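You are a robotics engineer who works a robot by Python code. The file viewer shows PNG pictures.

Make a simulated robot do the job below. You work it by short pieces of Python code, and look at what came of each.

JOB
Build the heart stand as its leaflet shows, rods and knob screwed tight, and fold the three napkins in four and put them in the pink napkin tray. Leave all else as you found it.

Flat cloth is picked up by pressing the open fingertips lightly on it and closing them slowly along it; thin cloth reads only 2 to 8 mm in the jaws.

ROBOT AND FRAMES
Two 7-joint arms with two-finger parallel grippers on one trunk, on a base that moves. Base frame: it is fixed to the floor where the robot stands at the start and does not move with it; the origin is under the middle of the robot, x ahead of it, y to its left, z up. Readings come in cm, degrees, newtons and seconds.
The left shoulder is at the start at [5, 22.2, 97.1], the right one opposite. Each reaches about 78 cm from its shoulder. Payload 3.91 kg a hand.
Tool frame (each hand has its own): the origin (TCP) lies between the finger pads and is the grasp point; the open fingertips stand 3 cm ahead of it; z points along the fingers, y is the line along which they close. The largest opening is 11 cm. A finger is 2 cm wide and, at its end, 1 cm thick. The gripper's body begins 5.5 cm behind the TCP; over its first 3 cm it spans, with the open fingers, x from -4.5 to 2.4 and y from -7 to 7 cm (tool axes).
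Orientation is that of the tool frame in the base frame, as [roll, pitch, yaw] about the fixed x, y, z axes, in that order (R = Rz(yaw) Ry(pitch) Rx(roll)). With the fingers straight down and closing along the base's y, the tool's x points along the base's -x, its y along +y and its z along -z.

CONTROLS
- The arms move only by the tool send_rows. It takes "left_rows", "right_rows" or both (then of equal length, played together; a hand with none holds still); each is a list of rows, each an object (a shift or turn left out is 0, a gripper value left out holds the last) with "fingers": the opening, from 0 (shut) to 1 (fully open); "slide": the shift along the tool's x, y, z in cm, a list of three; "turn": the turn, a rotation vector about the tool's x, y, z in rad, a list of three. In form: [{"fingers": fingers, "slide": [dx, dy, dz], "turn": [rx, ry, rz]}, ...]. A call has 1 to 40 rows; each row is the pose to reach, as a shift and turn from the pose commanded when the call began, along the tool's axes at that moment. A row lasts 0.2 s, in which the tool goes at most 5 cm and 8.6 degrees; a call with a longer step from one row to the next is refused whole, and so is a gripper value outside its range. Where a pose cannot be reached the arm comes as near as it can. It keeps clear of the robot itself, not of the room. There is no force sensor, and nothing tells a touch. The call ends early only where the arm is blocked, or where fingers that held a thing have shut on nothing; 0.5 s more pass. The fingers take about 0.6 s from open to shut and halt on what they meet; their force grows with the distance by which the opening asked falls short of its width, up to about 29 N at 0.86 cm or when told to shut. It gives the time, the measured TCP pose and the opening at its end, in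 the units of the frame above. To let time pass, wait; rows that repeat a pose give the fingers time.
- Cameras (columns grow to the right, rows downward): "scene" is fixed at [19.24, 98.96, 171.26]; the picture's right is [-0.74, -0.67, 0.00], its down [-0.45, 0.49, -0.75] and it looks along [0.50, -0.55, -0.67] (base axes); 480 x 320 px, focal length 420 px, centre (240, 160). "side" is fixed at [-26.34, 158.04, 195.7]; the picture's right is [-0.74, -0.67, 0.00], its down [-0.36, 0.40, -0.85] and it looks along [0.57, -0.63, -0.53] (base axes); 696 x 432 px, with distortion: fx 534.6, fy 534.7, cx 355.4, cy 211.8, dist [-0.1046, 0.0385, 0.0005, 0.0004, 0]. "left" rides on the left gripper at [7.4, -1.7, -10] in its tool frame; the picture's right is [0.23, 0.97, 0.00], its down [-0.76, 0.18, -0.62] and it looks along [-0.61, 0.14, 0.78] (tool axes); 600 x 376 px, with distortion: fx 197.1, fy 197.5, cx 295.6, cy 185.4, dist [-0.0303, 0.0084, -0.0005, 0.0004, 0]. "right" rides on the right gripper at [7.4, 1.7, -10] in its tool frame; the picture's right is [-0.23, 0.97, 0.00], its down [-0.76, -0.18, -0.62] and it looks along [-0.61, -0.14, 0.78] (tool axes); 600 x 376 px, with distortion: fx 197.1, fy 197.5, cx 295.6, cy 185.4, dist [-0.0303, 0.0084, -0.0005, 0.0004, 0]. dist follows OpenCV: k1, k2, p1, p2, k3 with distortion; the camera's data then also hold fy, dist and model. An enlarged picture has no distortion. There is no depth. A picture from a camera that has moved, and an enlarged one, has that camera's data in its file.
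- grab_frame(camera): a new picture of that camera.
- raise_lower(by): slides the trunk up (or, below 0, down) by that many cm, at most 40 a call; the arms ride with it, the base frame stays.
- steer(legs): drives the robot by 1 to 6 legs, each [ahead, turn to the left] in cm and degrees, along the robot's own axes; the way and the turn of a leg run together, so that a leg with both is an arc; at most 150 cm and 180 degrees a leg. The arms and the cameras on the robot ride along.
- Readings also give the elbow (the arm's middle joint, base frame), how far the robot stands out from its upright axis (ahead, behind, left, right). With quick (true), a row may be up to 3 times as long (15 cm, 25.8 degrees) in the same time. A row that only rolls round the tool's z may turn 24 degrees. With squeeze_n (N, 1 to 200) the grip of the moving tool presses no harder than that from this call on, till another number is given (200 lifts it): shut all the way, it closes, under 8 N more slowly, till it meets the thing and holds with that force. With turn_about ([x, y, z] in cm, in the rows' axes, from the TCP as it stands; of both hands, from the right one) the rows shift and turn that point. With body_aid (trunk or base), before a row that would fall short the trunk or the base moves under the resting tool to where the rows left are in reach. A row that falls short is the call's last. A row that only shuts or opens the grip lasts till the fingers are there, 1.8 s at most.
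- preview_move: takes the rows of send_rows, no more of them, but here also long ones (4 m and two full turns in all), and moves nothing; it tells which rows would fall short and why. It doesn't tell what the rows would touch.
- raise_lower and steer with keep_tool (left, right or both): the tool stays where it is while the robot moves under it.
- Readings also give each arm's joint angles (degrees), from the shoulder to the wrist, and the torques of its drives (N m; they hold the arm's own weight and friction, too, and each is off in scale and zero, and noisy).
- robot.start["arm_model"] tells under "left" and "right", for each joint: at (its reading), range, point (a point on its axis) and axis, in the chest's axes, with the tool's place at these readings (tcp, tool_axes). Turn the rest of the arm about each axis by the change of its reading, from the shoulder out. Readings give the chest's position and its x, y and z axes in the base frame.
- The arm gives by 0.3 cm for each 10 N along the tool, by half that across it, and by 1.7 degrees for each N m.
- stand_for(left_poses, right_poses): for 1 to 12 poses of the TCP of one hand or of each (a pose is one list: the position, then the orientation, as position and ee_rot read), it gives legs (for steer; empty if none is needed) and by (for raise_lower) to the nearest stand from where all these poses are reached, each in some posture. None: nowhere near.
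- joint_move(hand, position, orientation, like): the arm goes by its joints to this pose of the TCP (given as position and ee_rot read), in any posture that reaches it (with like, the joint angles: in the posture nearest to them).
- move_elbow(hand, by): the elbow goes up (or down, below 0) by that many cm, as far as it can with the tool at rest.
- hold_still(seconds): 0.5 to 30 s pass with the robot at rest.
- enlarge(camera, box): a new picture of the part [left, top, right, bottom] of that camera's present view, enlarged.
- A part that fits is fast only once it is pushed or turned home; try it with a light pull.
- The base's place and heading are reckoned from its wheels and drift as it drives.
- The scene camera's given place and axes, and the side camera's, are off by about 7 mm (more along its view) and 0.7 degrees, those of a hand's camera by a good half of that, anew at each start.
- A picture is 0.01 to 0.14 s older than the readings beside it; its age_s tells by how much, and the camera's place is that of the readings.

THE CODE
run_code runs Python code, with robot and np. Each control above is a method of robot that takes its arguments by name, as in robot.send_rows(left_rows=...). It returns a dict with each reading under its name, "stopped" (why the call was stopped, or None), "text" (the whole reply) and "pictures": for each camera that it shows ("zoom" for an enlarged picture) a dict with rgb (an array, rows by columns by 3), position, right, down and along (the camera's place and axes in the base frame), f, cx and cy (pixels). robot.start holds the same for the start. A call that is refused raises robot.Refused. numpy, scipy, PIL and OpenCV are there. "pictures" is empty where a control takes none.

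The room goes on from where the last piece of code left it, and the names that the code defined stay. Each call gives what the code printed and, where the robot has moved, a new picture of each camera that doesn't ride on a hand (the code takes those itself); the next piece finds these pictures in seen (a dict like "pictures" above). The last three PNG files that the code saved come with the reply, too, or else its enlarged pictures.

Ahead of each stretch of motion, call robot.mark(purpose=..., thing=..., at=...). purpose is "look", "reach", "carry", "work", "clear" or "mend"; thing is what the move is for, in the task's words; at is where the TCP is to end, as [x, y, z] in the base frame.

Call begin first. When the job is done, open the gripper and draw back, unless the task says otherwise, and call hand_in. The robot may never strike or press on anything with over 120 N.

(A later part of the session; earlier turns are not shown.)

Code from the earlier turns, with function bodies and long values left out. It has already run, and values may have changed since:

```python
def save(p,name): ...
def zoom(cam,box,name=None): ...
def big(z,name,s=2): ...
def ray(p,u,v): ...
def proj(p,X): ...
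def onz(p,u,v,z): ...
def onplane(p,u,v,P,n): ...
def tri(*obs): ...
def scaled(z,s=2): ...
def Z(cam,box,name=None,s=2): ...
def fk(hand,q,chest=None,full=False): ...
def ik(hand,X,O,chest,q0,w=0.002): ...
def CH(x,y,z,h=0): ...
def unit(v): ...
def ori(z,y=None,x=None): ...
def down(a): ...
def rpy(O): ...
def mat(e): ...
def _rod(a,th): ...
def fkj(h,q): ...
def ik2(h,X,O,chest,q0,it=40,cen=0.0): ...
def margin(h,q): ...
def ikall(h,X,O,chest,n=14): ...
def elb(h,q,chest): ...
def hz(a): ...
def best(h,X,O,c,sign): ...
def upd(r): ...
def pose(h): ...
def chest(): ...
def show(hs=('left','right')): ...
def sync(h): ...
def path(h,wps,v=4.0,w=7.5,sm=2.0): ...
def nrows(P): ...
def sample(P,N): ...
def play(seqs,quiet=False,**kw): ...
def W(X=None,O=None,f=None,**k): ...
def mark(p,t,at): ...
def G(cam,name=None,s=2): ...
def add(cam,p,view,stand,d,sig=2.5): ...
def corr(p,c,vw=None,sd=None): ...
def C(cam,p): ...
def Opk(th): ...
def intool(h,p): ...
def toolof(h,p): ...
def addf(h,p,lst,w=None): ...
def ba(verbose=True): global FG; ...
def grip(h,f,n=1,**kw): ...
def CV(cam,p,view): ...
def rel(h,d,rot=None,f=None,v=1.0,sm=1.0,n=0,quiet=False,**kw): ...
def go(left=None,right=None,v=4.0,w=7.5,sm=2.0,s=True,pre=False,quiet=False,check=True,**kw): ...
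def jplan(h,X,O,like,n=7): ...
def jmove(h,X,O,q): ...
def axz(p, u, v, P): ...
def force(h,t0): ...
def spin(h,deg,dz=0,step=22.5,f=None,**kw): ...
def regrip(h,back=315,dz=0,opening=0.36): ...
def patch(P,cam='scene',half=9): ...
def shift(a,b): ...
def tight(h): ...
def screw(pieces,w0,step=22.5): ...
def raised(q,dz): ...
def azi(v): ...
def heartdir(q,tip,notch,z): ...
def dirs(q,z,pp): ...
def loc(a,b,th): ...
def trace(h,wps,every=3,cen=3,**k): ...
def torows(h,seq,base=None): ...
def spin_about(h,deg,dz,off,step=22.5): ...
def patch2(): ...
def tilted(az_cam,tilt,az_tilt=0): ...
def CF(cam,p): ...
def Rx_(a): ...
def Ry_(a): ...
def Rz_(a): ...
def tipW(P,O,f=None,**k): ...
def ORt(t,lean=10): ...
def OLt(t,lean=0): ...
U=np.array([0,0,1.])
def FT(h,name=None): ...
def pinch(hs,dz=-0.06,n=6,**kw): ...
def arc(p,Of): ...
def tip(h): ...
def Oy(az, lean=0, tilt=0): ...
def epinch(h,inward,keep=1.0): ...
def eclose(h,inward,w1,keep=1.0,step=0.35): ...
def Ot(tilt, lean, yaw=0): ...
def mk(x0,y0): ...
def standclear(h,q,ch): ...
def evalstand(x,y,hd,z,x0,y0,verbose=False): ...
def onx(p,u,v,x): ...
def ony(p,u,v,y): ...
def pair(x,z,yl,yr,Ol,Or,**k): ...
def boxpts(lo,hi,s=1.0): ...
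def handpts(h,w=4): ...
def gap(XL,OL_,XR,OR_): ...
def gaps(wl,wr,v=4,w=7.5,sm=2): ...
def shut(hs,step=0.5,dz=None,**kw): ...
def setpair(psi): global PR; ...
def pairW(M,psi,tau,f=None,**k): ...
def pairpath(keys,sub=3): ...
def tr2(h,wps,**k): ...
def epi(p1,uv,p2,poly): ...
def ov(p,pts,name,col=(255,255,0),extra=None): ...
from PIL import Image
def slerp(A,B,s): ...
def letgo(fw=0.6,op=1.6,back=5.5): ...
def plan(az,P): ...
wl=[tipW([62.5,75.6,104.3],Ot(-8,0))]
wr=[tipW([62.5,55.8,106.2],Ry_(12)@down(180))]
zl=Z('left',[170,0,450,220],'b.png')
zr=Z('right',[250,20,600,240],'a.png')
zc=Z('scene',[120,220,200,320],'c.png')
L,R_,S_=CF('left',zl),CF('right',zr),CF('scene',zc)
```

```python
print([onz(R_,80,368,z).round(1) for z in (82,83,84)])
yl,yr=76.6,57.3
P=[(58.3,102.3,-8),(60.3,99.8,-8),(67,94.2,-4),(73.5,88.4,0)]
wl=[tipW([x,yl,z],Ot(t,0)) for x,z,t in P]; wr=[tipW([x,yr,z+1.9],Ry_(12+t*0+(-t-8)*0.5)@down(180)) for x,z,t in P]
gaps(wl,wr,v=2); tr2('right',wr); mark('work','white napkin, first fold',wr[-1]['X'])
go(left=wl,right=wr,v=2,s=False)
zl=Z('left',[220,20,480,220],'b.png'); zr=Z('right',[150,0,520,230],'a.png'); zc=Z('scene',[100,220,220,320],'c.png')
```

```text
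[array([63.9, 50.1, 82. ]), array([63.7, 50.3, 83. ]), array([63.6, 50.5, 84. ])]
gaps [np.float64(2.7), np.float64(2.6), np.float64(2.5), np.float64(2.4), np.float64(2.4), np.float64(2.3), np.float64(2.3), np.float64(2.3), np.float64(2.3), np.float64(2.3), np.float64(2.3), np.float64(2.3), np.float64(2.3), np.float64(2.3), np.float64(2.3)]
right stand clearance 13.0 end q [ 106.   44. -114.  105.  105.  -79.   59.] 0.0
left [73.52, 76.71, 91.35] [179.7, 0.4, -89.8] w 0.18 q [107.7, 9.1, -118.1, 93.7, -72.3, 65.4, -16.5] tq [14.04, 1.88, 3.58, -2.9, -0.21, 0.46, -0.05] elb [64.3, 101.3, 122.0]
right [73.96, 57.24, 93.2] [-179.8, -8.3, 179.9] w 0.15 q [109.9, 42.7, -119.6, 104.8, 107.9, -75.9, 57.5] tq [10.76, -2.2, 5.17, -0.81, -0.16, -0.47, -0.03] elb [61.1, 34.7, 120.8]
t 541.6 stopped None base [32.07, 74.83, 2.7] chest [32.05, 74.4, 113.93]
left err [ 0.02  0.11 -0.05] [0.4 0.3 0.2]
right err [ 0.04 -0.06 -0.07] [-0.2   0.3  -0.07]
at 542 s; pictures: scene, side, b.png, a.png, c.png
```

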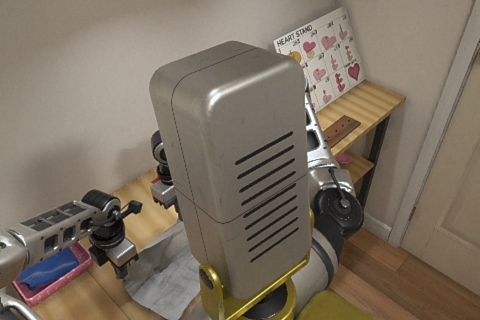

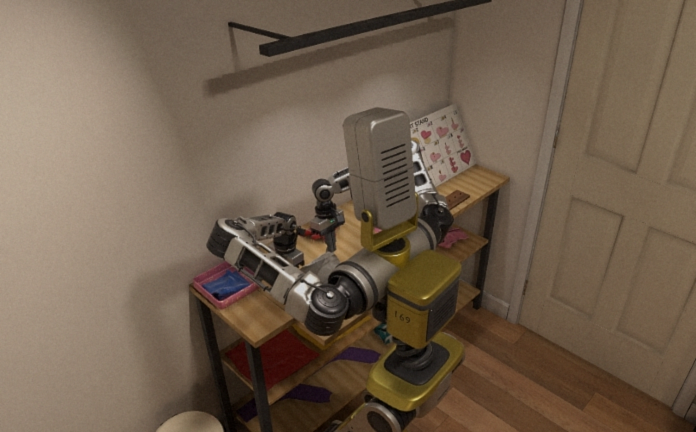

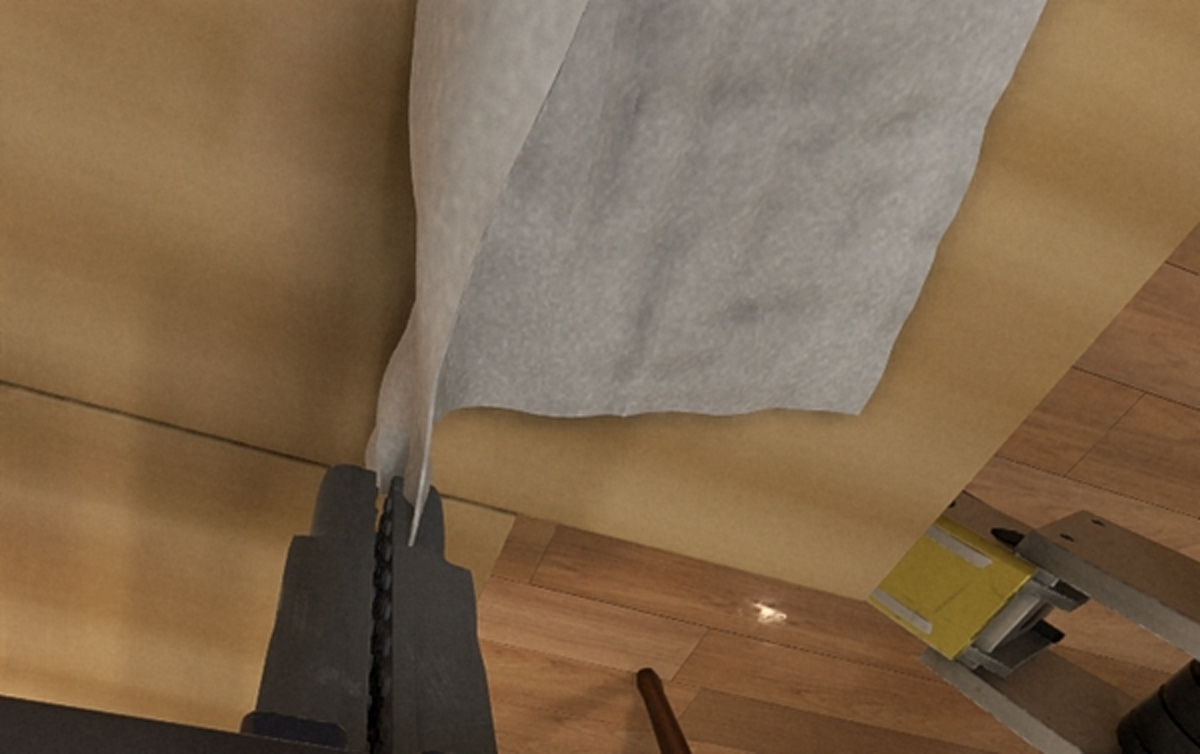

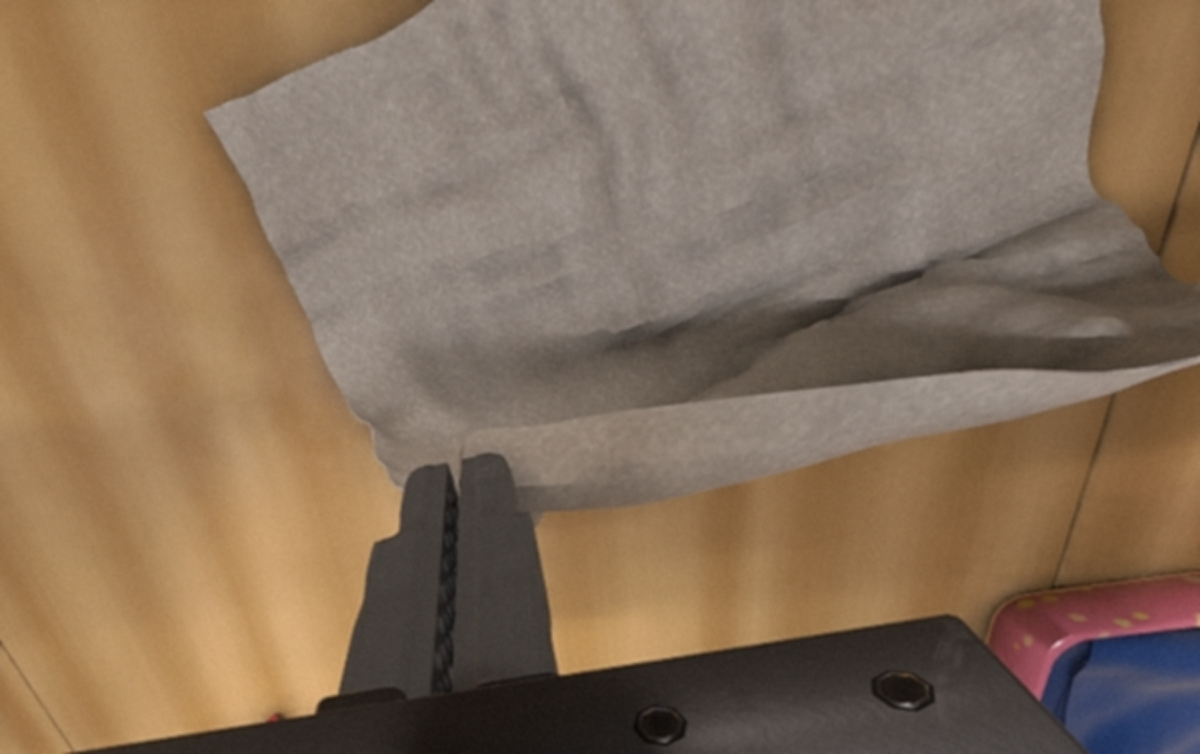

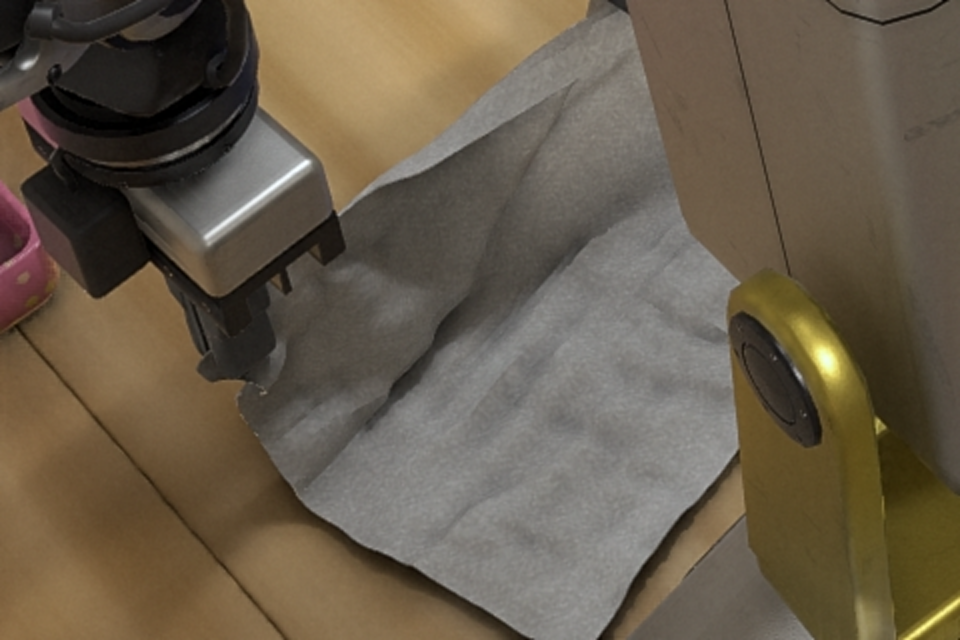

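```python
L,R_=CF('left',zl),CF('right',zr)
for uv in [(859,414),(895,340),(985,135),(1045,5),(760,410),(620,416),(460,408)]: print('L',uv,onz(L,*uv,80.3).round(1))
for uv in [(205,112),(320,60),(435,2),(255,205),(315,330),(372,425),(1103,40),(1092,185)]: print('R',uv,onz(R_,*uv,80.3).round(1))
```

```text
L (859, 414) [58.8 74.4 80.3]
L (895, 340) [59.2 72.2 80.3]
L (985, 135) [60.3 67.4 80.3]
L (1045, 5) [60.8 65.  80.3]
L (760, 410) [61.8 75.  80.3]
L (620, 416) [66.  76.2 80.3]
L (460, 408) [70.8 77.1 80.3]
R (205, 112) [63.2 50.9 80.3]
R (320, 60) [62.8 54.8 80.3]
R (435, 2) [62.4 58.5 80.3]
R (255, 205) [65.8 51.4 80.3]
R (315, 330) [69.8 52.1 80.3]
R (372, 425) [73.5 53.1 80.3]
R (1103, 40) [67.5 76.9 80.3]
R (1092, 185) [71.2 77.4 80.3]
at 542 s; pictures: none, as the robot has not moved
```

```python
yw=11.5; e_=np.array([np.cos(np.radians(yw)),np.sin(np.radians(yw)),0]); n_=np.array([-e_[1],e_[0],0])
TRt=np.array([65.25,55.2,81.0]); TLf=TRt+19.2*n_+1.4*e_+[0,0,0.2]; print(TLf)
wl=[tipW([68.8,75.8,85.8],Rz_(6)@Ot(10,0)),tipW(TLf,Rz_(yw)@Ot(24,0))]; wr=[tipW([70.6,56.4,86.8],Rz_(6)@Ry_(4)@down(180)),tipW(TRt,Rz_(yw)@down(180))]
gaps(wl,wr,v=2); mark('work','white napkin, first fold',wr[-1]['X'])
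go(left=wl,right=wr,v=2,s=False)
zl=Z('left',[150,0,450,230],'b.png'); zr=Z('right',[130,20,600,240],'a.png')
```

```text
[62.79 74.29 81.2 ]
gaps [np.float64(2.4), np.float64(2.4), np.float64(2.4), np.float64(2.5), np.float64(2.5), np.float64(2.4), np.float64(2.3), np.float64(2.2), np.float64(2.2), np.float64(2.2)]
left [61.56, 74.05, 83.94] [-156.1, -0.2, -78.6] w 0.18 q [104.5, -9.5, -126.0, 120.0, -114.4, 68.3, 55.1] tq [10.89, 2.53, 2.72, -1.16, -0.2, 0.51, -0.05] elb [64.7, 91.8, 120.1]
right [65.2, 55.16, 84.05] [180.0, 0.5, -168.3] w 0.15 q [97.6, 55.0, -123.7, 128.4, 75.1, -65.7, 66.6] tq [7.16, -0.84, 4.75, 0.82, 0.07, -0.14, -0.08] elb [57.7, 30.0, 115.2]
t 544.1 stopped None base [32.07, 74.83, 2.7] chest [32.03, 74.38, 113.91]
left err [-0.04 -0.   -0.  ] [-0.22  0.06 -0.1 ]
right err [-0.05 -0.04  0.05] [ 0.1  -0.49  0.2 ]
at 544 s; pictures: scene, side, b.png, a.png
```

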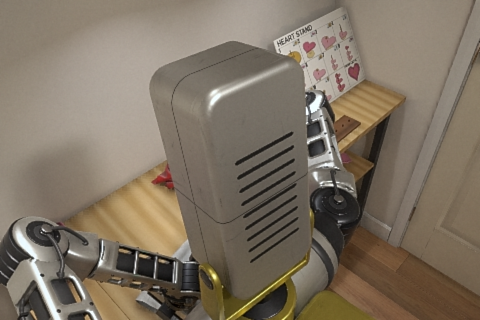

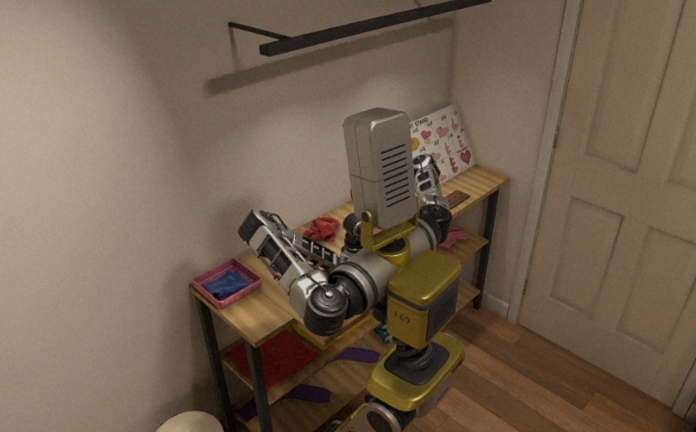

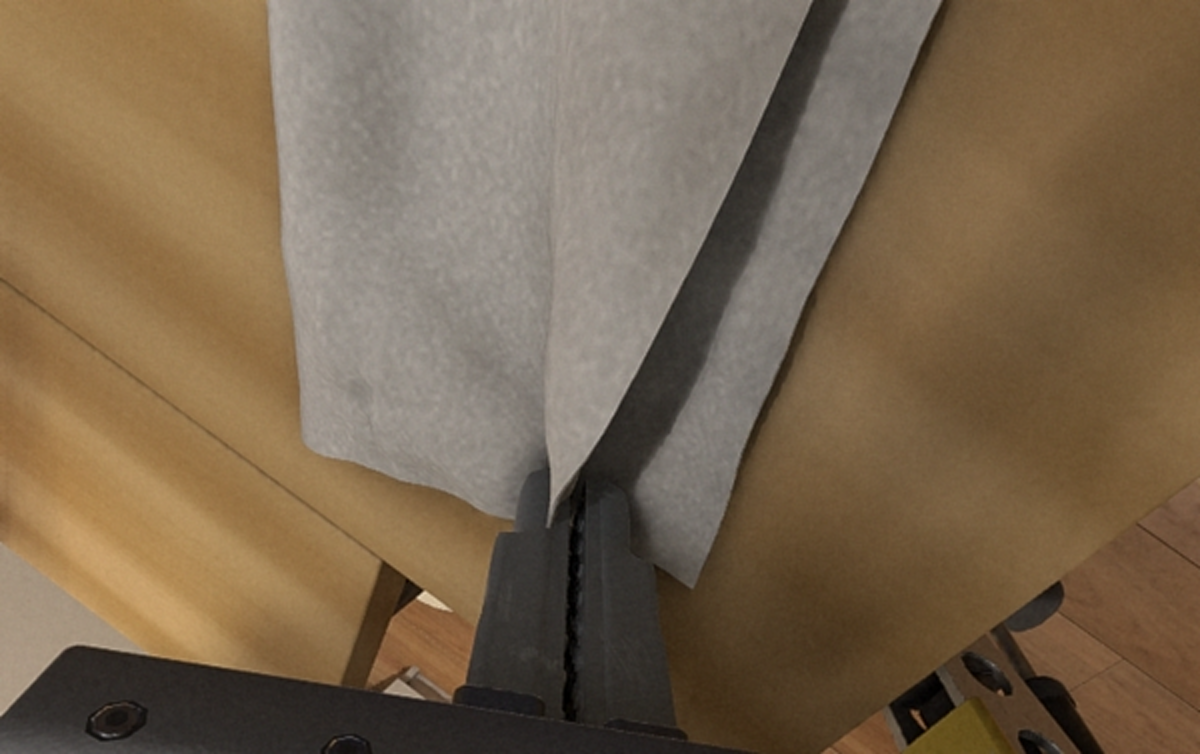

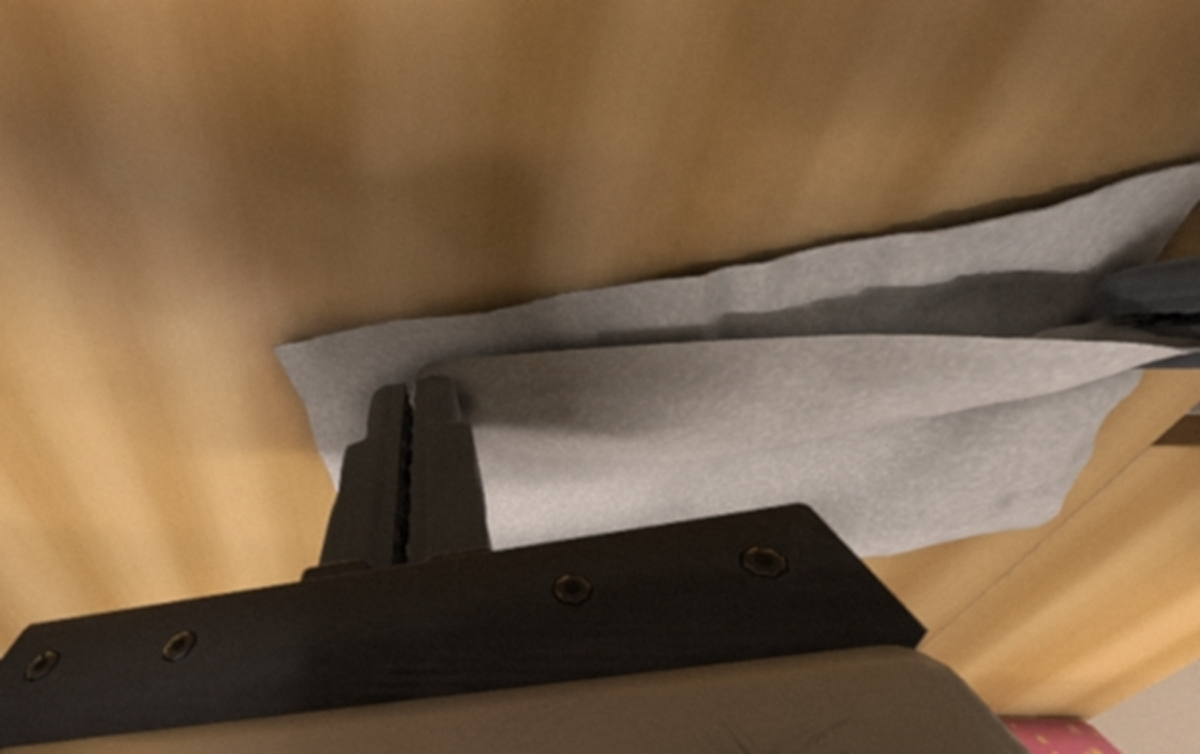

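```python
L,R_=CF('left',zl),CF('right',zr)
def en(P): return np.array([P@e_,P@n_,P[2]]).round(2)
for uv in [(695,588),(745,440),(830,250),(940,5)]: print('Lb',uv,en(onz(L,*uv,80.3)))
for uv in [(275,348),(480,312),(700,275),(900,233),(1190,165)]: print('Rb',uv,en(onz(R_,*uv,80.3)))
for uv in [(810,3),(760,120),(700,250),(600,440)]:
    r_=epi(L,uv,R_,[(430,362),(600,347),(850,335),(1000,336),(1100,345),(1195,350)]); print('top',uv,en(r_[0]),r_[1])
for uv in [(305,442),(282,240),(268,5),(510,517)]: print('crease',uv,en(onz(L,*uv,80.5)))
print(en(tip('left')),en(tip('right')), 'apex',[en(onz(L,550,527,z)) for z in (83,83.5,84)])
```

```text
Lb (695, 588) [72.85 61.23 80.3 ]
Lb (745, 440) [73.14 57.26 80.3 ]
Lb (830, 250) [73.06 53.51 80.3 ]
Lb (940, 5) [72.98 50.21 80.3 ]
Rb (275, 348) [72.43 37.31 80.3 ]
Rb (480, 312) [72.71 43.36 80.3 ]
Rb (700, 275) [73.03 49.28 80.3 ]
Rb (900, 233) [73.08 54.14 80.3 ]
Rb (1190, 165) [72.98 60.31 80.3 ]
top (810, 3) [74.6  50.73 81.64] 0.01
top (760, 120) [74.65 52.11 82.1 ] 0.0
top (700, 250) [74.79 53.87 82.75] 0.0
top (600, 440) [75.15 56.84 84.15] 0.0
crease (305, 442) [84.92 62.03 80.5 ]
crease (282, 240) [85.37 56.83 80.5 ]
crease (268, 5) [85.41 52.55 80.5 ]
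crease (510, 517) [78.1  61.45 80.5 ]
[76.3  60.28 81.2 ] [74.91 41.05 81.05] apex [array([76.06, 59.6 , 83.  ]), array([75.89, 59.28, 83.5 ]), array([75.72, 58.96, 84.  ])]
at 544 s; pictures: none, as the robot has not moved
```

```python
OLf=Rz_(yw)@Ot(24,0); ORf=Rz_(yw)@down(180)
mark('clear','white napkin, first fold',[62,74,88])
p=TRt.copy(); p[2]=80.28
wr=[tipW(p+0.15*e_,ORf,0,n=2),tipW(p+0.15*e_-0.6*n_,ORf,1.4/11,n=2),tipW(p+0.15*e_-1.45*n_,ORf,3.1/11,n=4),tipW(p+0.15*e_-1.45*n_+0.01*U,ORf,3.1/11,n=3)]
wl=[tipW(TLf+0.2*e_,OLf,0,n=2),tipW(TLf-0.2*e_,OLf,0.14,n=2),tipW(TLf-1.6*e_+0.4*U+0.3*n_,OLf,0.17,n=3),tipW(TLf-3.0*e_+2.5*U+0.8*n_,Rz_(yw)@Ot(20,0),0.2,n=2),tipW(TLf-2.6*e_+4.5*U+1.2*n_,Rz_(yw)@Ot(16,3),0.22,n=2)]
go(left=wl,right=wr,sm=0.3,s=False)
zl=Z('left',[150,0,450,230],'b.png'); zr=Z('right',[130,20,600,240],'a.png')
```

```text
left [59.11, 74.94, 88.59] [-164.0, -3.2, -79.6] w 2.25 q [107.5, 1.0, -117.2, 128.4, -107.4, 67.4, 48.7] tq [10.56, 1.75, 3.39, -1.69, -0.2, 0.11, -0.1] elb [64.6, 97.0, 122.0]
right [65.69, 53.79, 83.27] [179.9, 0.3, -168.3] w 3.12 q [96.9, 57.1, -124.4, 126.7, 74.8, -64.7, 63.1] tq [7.61, -1.75, 4.8, 1.57, 0.03, -0.05, -0.07] elb [56.9, 29.3, 114.9]
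t 546.9 stopped None base [32.07, 74.83, 2.7] chest [32.04, 74.4, 113.92]
left err [-0.06 -0.    0.01] [-0.31 -0.04 -0.27]
right err [ 0.   -0.02 -0.02] [ 0.16 -0.27  0.2 ]
at 547 s; pictures: scene, side, b.png, a.png
```

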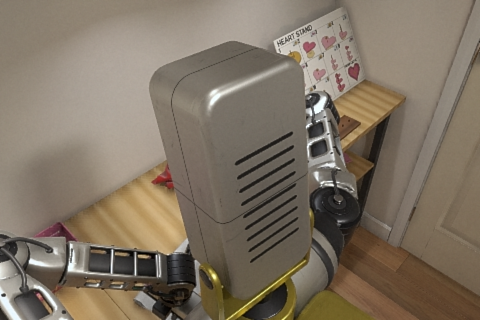

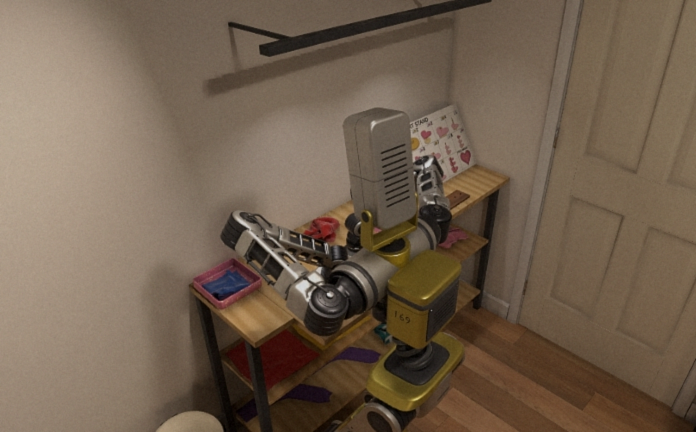

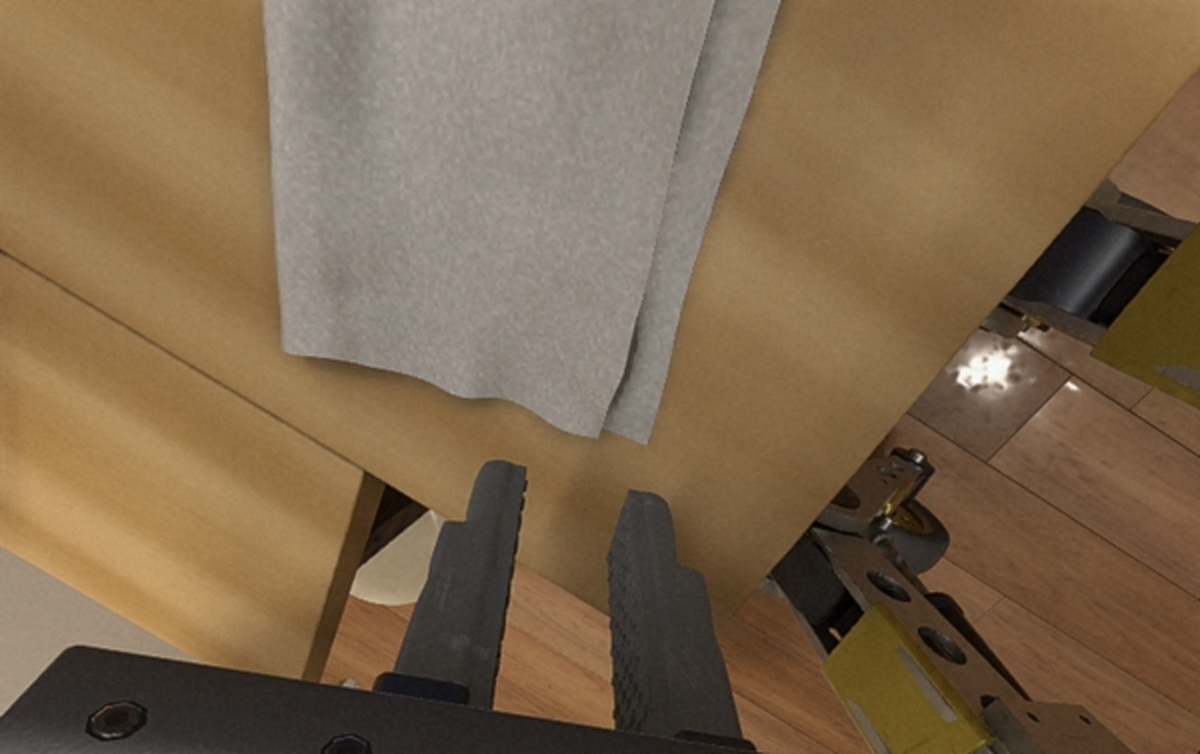

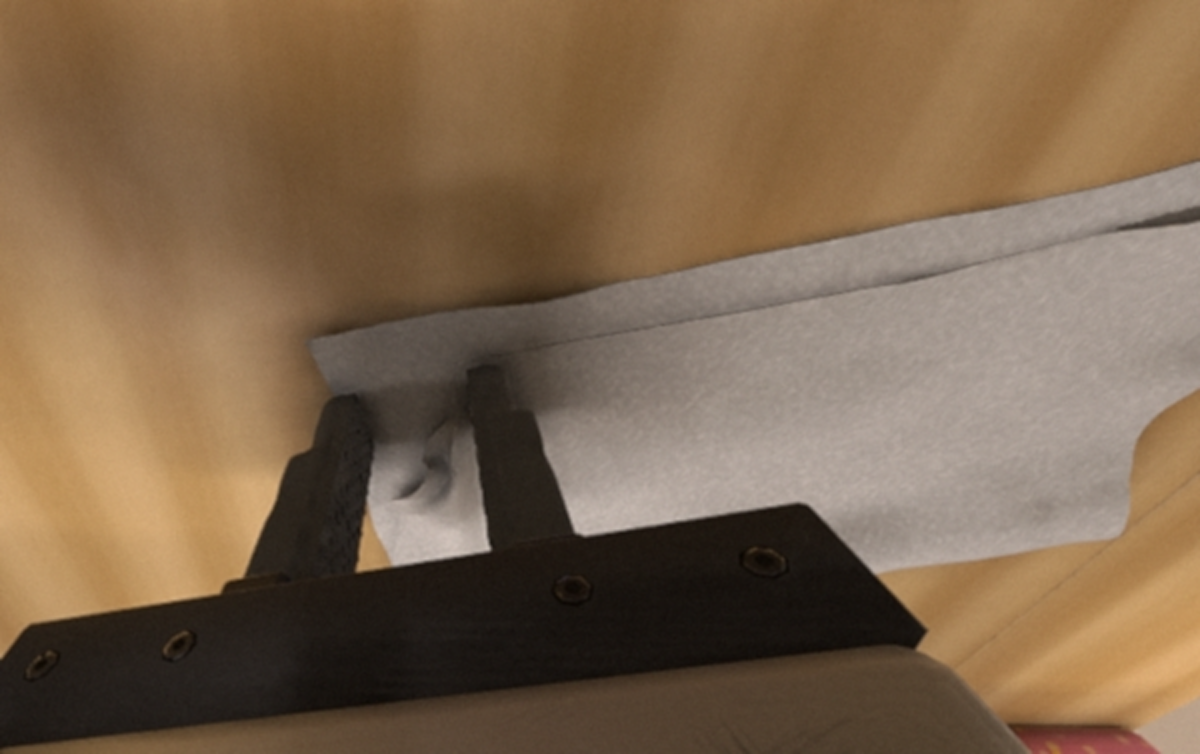

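```python
a=Z('right',[235,110,355,200],'a.png')
L,R_=CF('left',zl),CF('right',zr)
for uv in [(647,444),(715,200),(779,3)]: print('Lb',uv,en(onz(L,*uv,80.25)))
for uv in [(599,438),(660,220),(715,3),(284,350),(264,3)]: print('Lt',uv,en(onz(L,*uv,80.45)))
for uv in [(309,341),(540,301),(680,270),(760,257),(900,226)]: print('Rb',uv,en(onz(R_,*uv,80.25)))
for uv in [(530,347),(660,325),(800,300),(900,284),(385,550)]: print('Rt',uv,en(onz(R_,*uv,80.4)))
```

```text
Lb (647, 444) [72.79 61.05 80.25]
Lb (715, 200) [72.94 54.56 80.25]
Lb (779, 3) [72.83 50.83 80.25]
Lt (599, 438) [74.26 61.27 80.45]
Lt (660, 220) [74.13 55.29 80.45]
Lt (715, 3) [74.17 51.12 80.45]
Lt (284, 350) [85.14 61.78 80.45]
Lt (264, 3) [85.32 53.25 80.45]
Rb (309, 341) [72.4  37.15 80.25]
Rb (540, 301) [72.71 43.49 80.25]
Rb (680, 270) [72.72 47.01 80.25]
Rb (760, 257) [72.84 48.93 80.25]
Rb (900, 226) [72.84 52.09 80.25]
Rt (530, 347) [73.85 43.1  80.4 ]
Rt (660, 325) [74.   46.56 80.4 ]
Rt (800, 300) [74.12 50.07 80.4 ]
Rt (900, 284) [74.25 52.47 80.4 ]
Rt (385, 550) [80.63 37.06 80.4 ]
at 547 s; pictures: a.png
```

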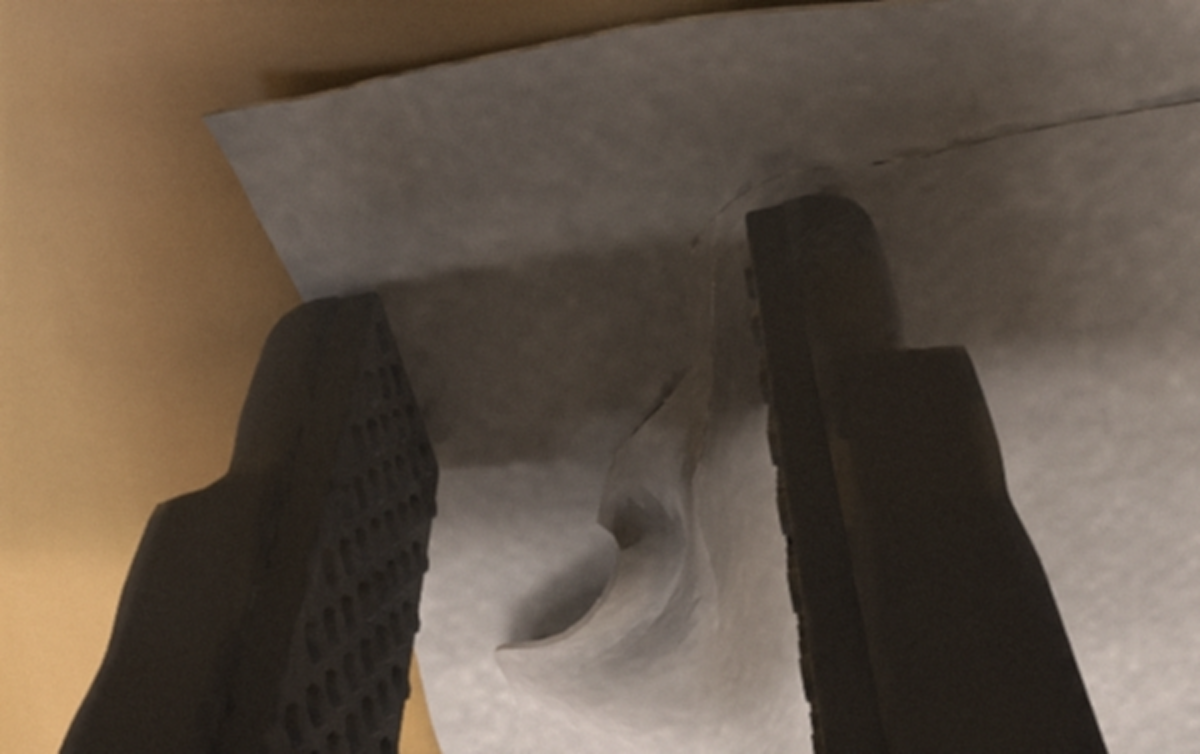

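```python
R0=CF('right',a)
p=tip('right'); go(right=tipW(p+[0,0,4.5]+0.3*e_,ORf),v=2,s=False)
zr=Z('right',[200,70,400,210],'a.png'); R_=CF('right',zr)
```

```text
right [65.96, 53.79, 87.79] [179.9, 0.3, -168.3] w 3.12 q [102.5, 59.6, -120.6, 129.4, 81.9, -70.5, 60.7] tq [7.27, -1.96, 5.23, 0.7, 0.1, -0.08, 0.02] elb [55.7, 28.5, 116.5]
t 548.2 stopped None base [32.07, 74.83, 2.7] chest [32.03, 74.39, 113.92]
right err [-0.04 -0.07  0.02] [ 0.16 -0.27  0.2 ]
at 548 s; pictures: scene, side, a.png
```

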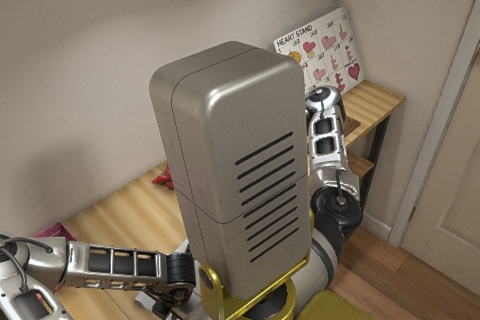

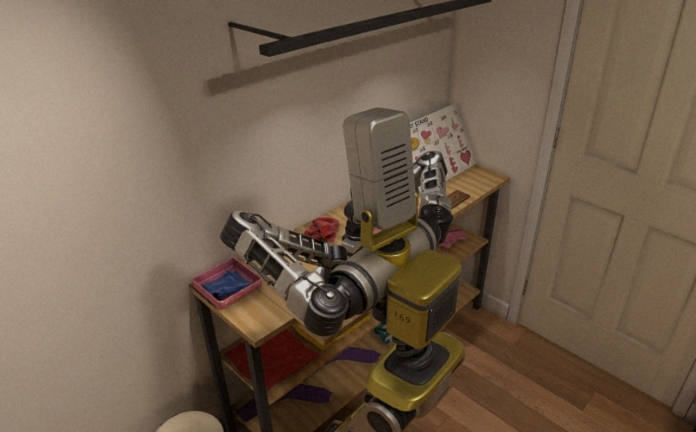

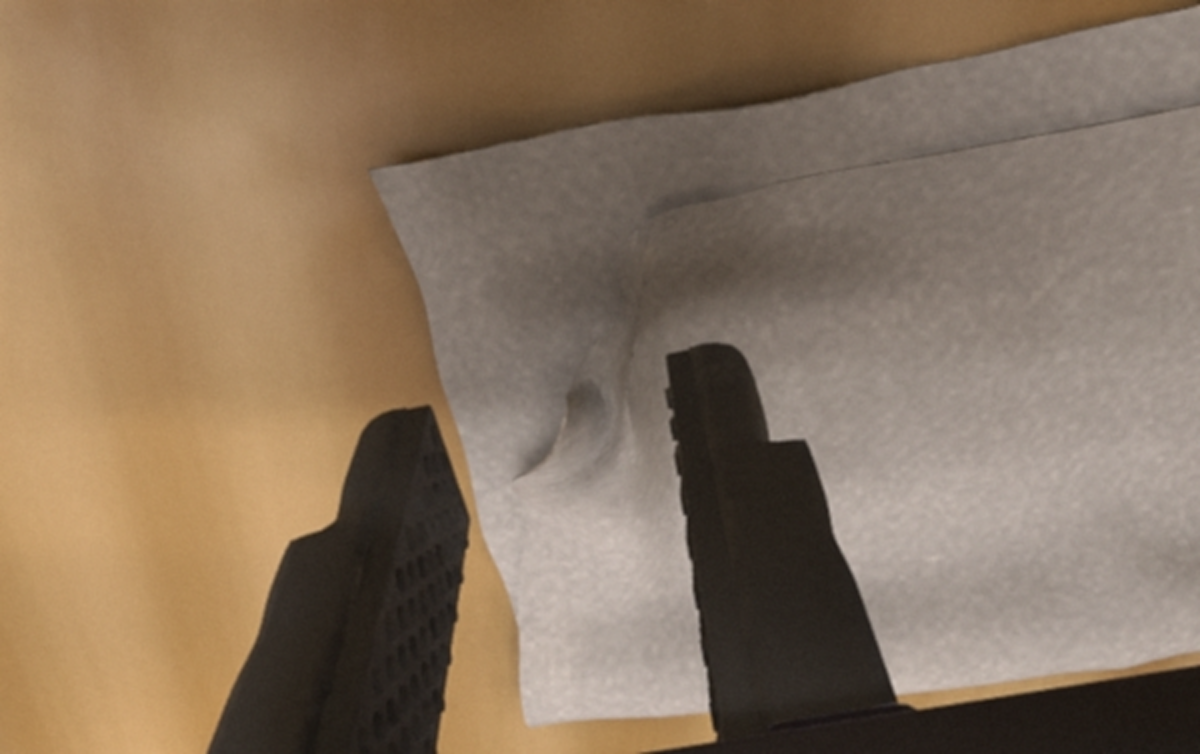

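```python
z2=Z('right',[262,95,332,175]); im=z2['rgb'].astype(float); g=im.mean(2); 
from scipy.ndimage import gaussian_filter as gf
h_=gf(g,1.5)-gf(g,25); Image.fromarray(np.clip(128+h_*9,0,255).astype(np.uint8)).save('b.png')
for uv in [(370,170),(655,212),(635,330),(570,395),(515,480),(525,723),(515,600),(700,715)]: print(uv,en(onz(R_,*uv,80.4)),en(onz(R_,*uv,81.4)))
print(en(tri((R0,497,650),(R_,515,480))[0]),en(tri((R0,598,522),(R_,568,398))[0]))
```

```text
(370, 170) [72.31 37.06 80.4 ] [72.08 37.3  81.4 ]
(655, 212) [73.96 41.41 80.4 ] [73.63 41.4  81.4 ]
(635, 330) [75.89 40.71 80.4 ] [75.45 40.75 81.4 ]
(570, 395) [76.86 39.31 80.4 ] [76.37 39.43 81.4 ]
(515, 480) [78.4  37.86 80.4 ] [77.82 38.06 81.4 ]
(525, 723) [84.84 36.41 80.4 ] [83.9  36.69 81.4 ]
(515, 600) [81.26 37.11 80.4 ] [80.52 37.35 81.4 ]
(700, 715) [85.49 40.46 80.4 ] [84.51 40.51 81.4 ]
[78.7  37.79 79.89] [76.84 39.32 80.56]
at 548 s; pictures: b.png
```

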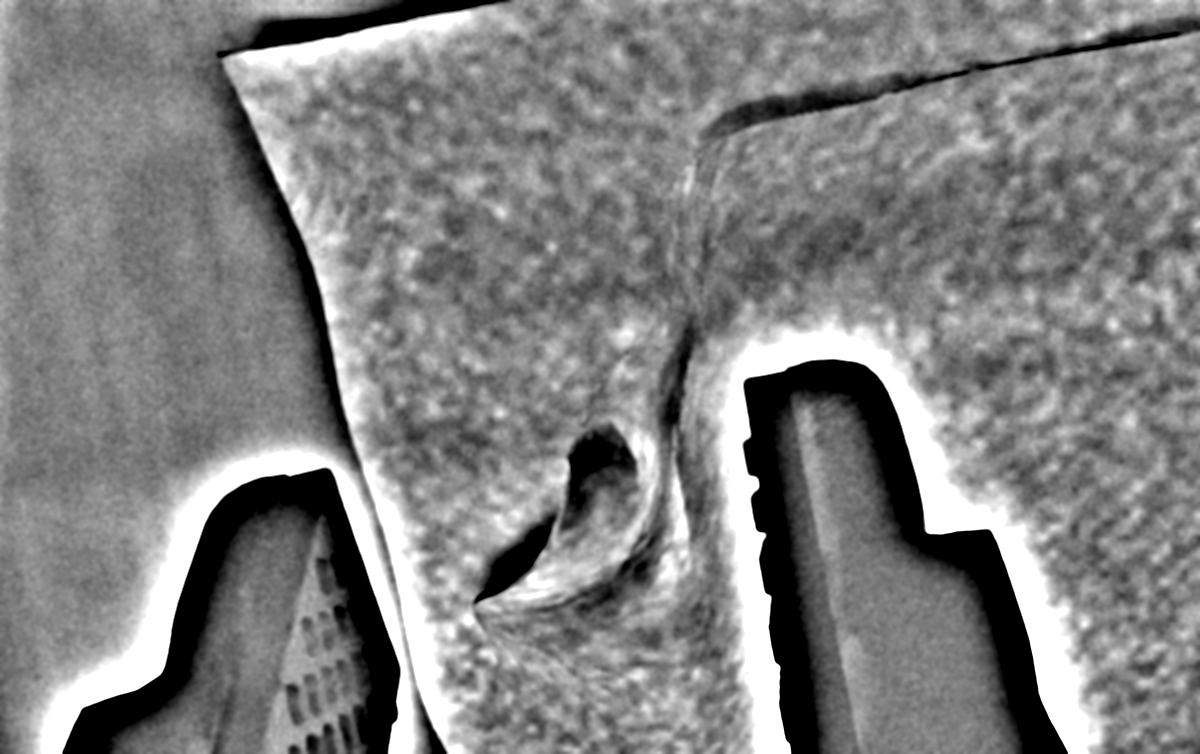

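```python
def EN(e,n,z): return e*e_+n*n_+z*U
d_=unit(-0.78*e_-0.62*n_); azd=np.degrees(np.arctan2(d_[1],d_[0]))%360; OS=down(azd-90); print(azd)
Fo=EN(77.35,39.65,80.05); op0,op1=3.6,6.9
C0=Fo-d_*(op0/2+0.5); C1=C0+d_*(op1-op0)/2
wr=[tipW(C0+2.2*U,OS,op0/11),tipW(C0,OS,op0/11,n=3),tipW(C0-0.01*U,OS,op0/11,n=1),tipW(C1,OS,op1/11,n=7),tipW(C1+0.01*U,OS,op1/11,n=2),tipW(C1+4*U,OS,op1/11,n=3)]
gaps([W(*pose('left'))],wr); tr2('right',wr); mark('mend','white napkin, bunched corner',C1+3*U)
go(right=wr,sm=0.2)
zr=Z('right',[200,70,400,210],'a.png'); R_=CF('right',zr)
def hp(p,name,k=9):
    g=p['rgb'].astype(float).mean(2); Image.fromarray(np.clip(128+(gf(g,1.5)-gf(g,25))*k,0,255).astype(np.uint8)).save(name)
hp(zr,'b.png')
```

```text
229.98019824834302
gaps [np.float64(5.5), np.float64(5.3), np.float64(5.3), np.float64(4.5), np.float64(3.0), np.float64(2.0), np.float64(1.0), np.float64(1.5), np.float64(2.0), np.float64(2.6), np.float64(3.0), np.float64(3.2), np.float64(3.2), np.float64(3.2), np.float64(3.2), np.float64(3.2), np.float64(3.2), np.float64(3.2), np.float64(3.2), np.float64(3.2), np.float64(2.8), np.float64(2.1), np.float64(1.4), np.float64(1.5), np.float64(1.4)]
right stand clearance 8.1 end q [  87.   58. -103.  123.   80.  -78.  110.] 0.0
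right [68.3, 54.81, 87.01] [-179.8, 0.1, 139.9] w 6.87 q [98.5, 55.3, -117.2, 123.4, 82.7, -70.8, 111.1] tq [8.15, -1.72, 5.7, 0.72, 0.19, -0.07, 0.01] elb [57.6, 29.9, 115.8]
t 553.5 stopped None base [32.07, 74.83, 2.7] chest [32.04, 74.39, 114.02]
right err [-0.01  0.04 -0.04] [-0.22  0.05 -0.08]
at 553 s; pictures: scene, side, a.png, b.png
```

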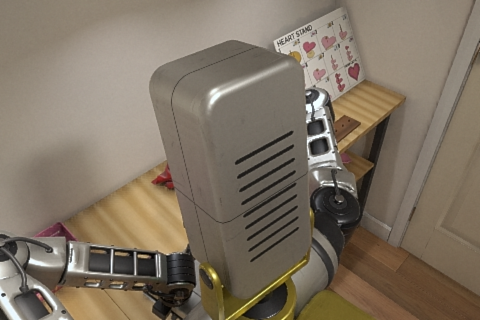

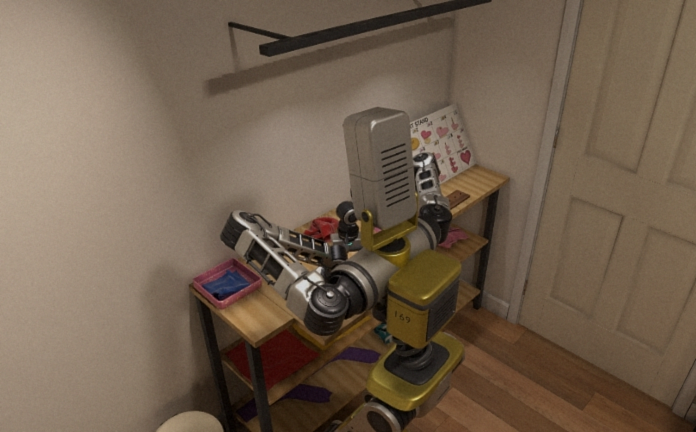

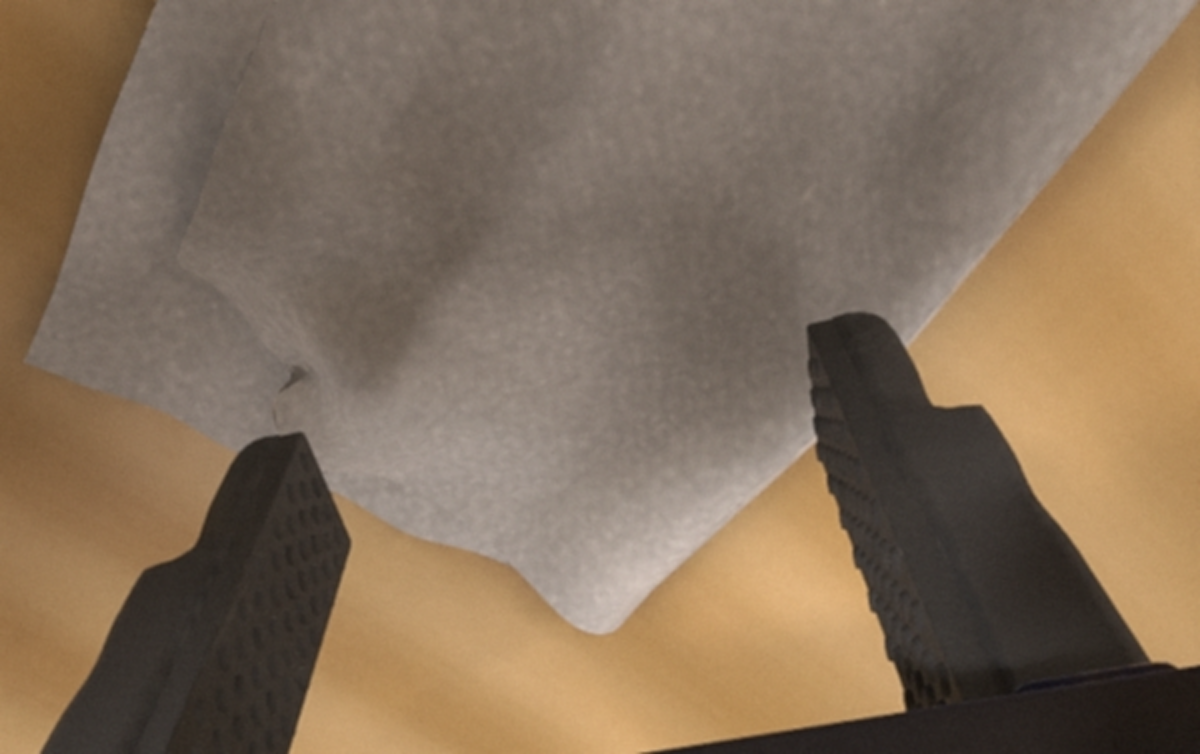

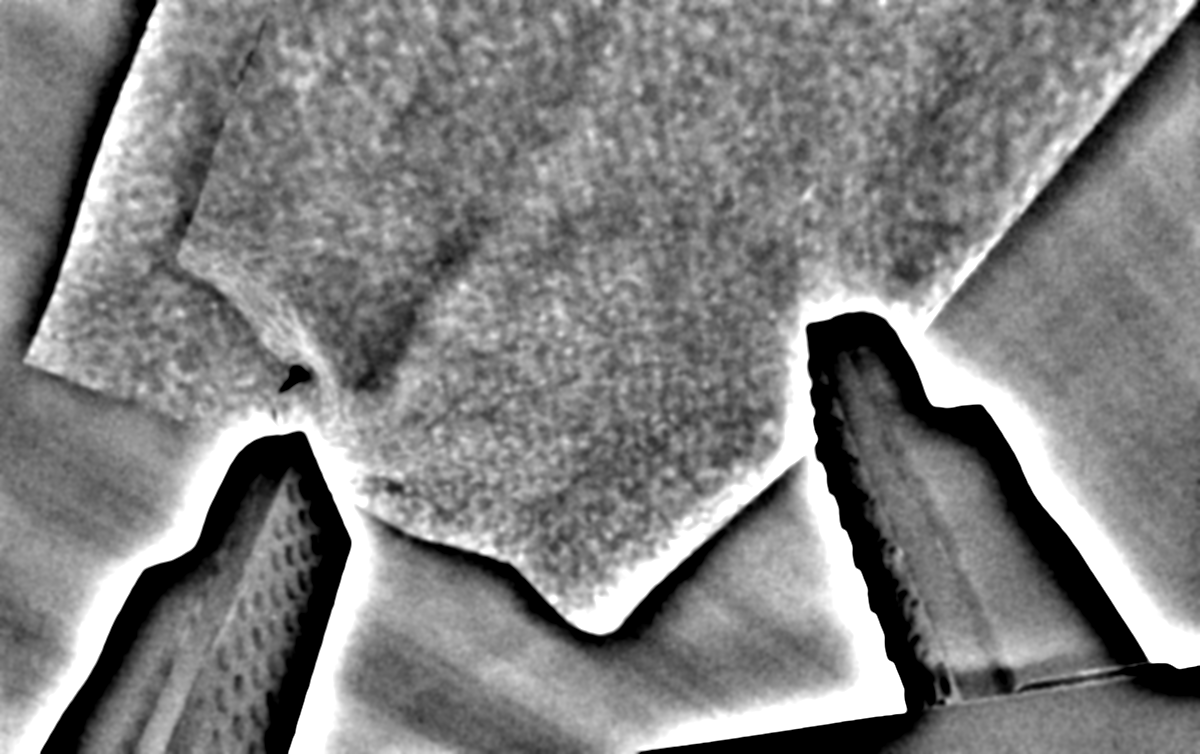

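```python
for uv in [(25,360),(155,5),(180,260),(262,35),(290,365),(300,375),(278,400),(400,487),(510,563),(600,632),(1190,5)]: print(uv,en(onz(R_,*uv,80.4)))
z2=Z('right',[220,105,290,175],'a.png'); hp(z2,'b.png',7)
zl=Z('left',[150,0,450,230],'c.png')
```

```text
(25, 360) [69.67 35.58 80.4 ]
(155, 5) [70.6  41.94 80.4 ]
(180, 260) [71.7  38.48 80.4 ]
(262, 35) [72.05 42.23 80.4 ]
(290, 365) [73.82 37.48 80.4 ]
(300, 375) [74.02 37.37 80.4 ]
(278, 400) [73.81 36.74 80.4 ]
(400, 487) [76.36 35.99 80.4 ]
(510, 563) [78.9  35.28 80.4 ]
(600, 632) [81.29 34.48 80.4 ]
(1190, 5) [83.66 48.23 80.4 ]
at 553 s; pictures: a.png, b.png, c.png
```

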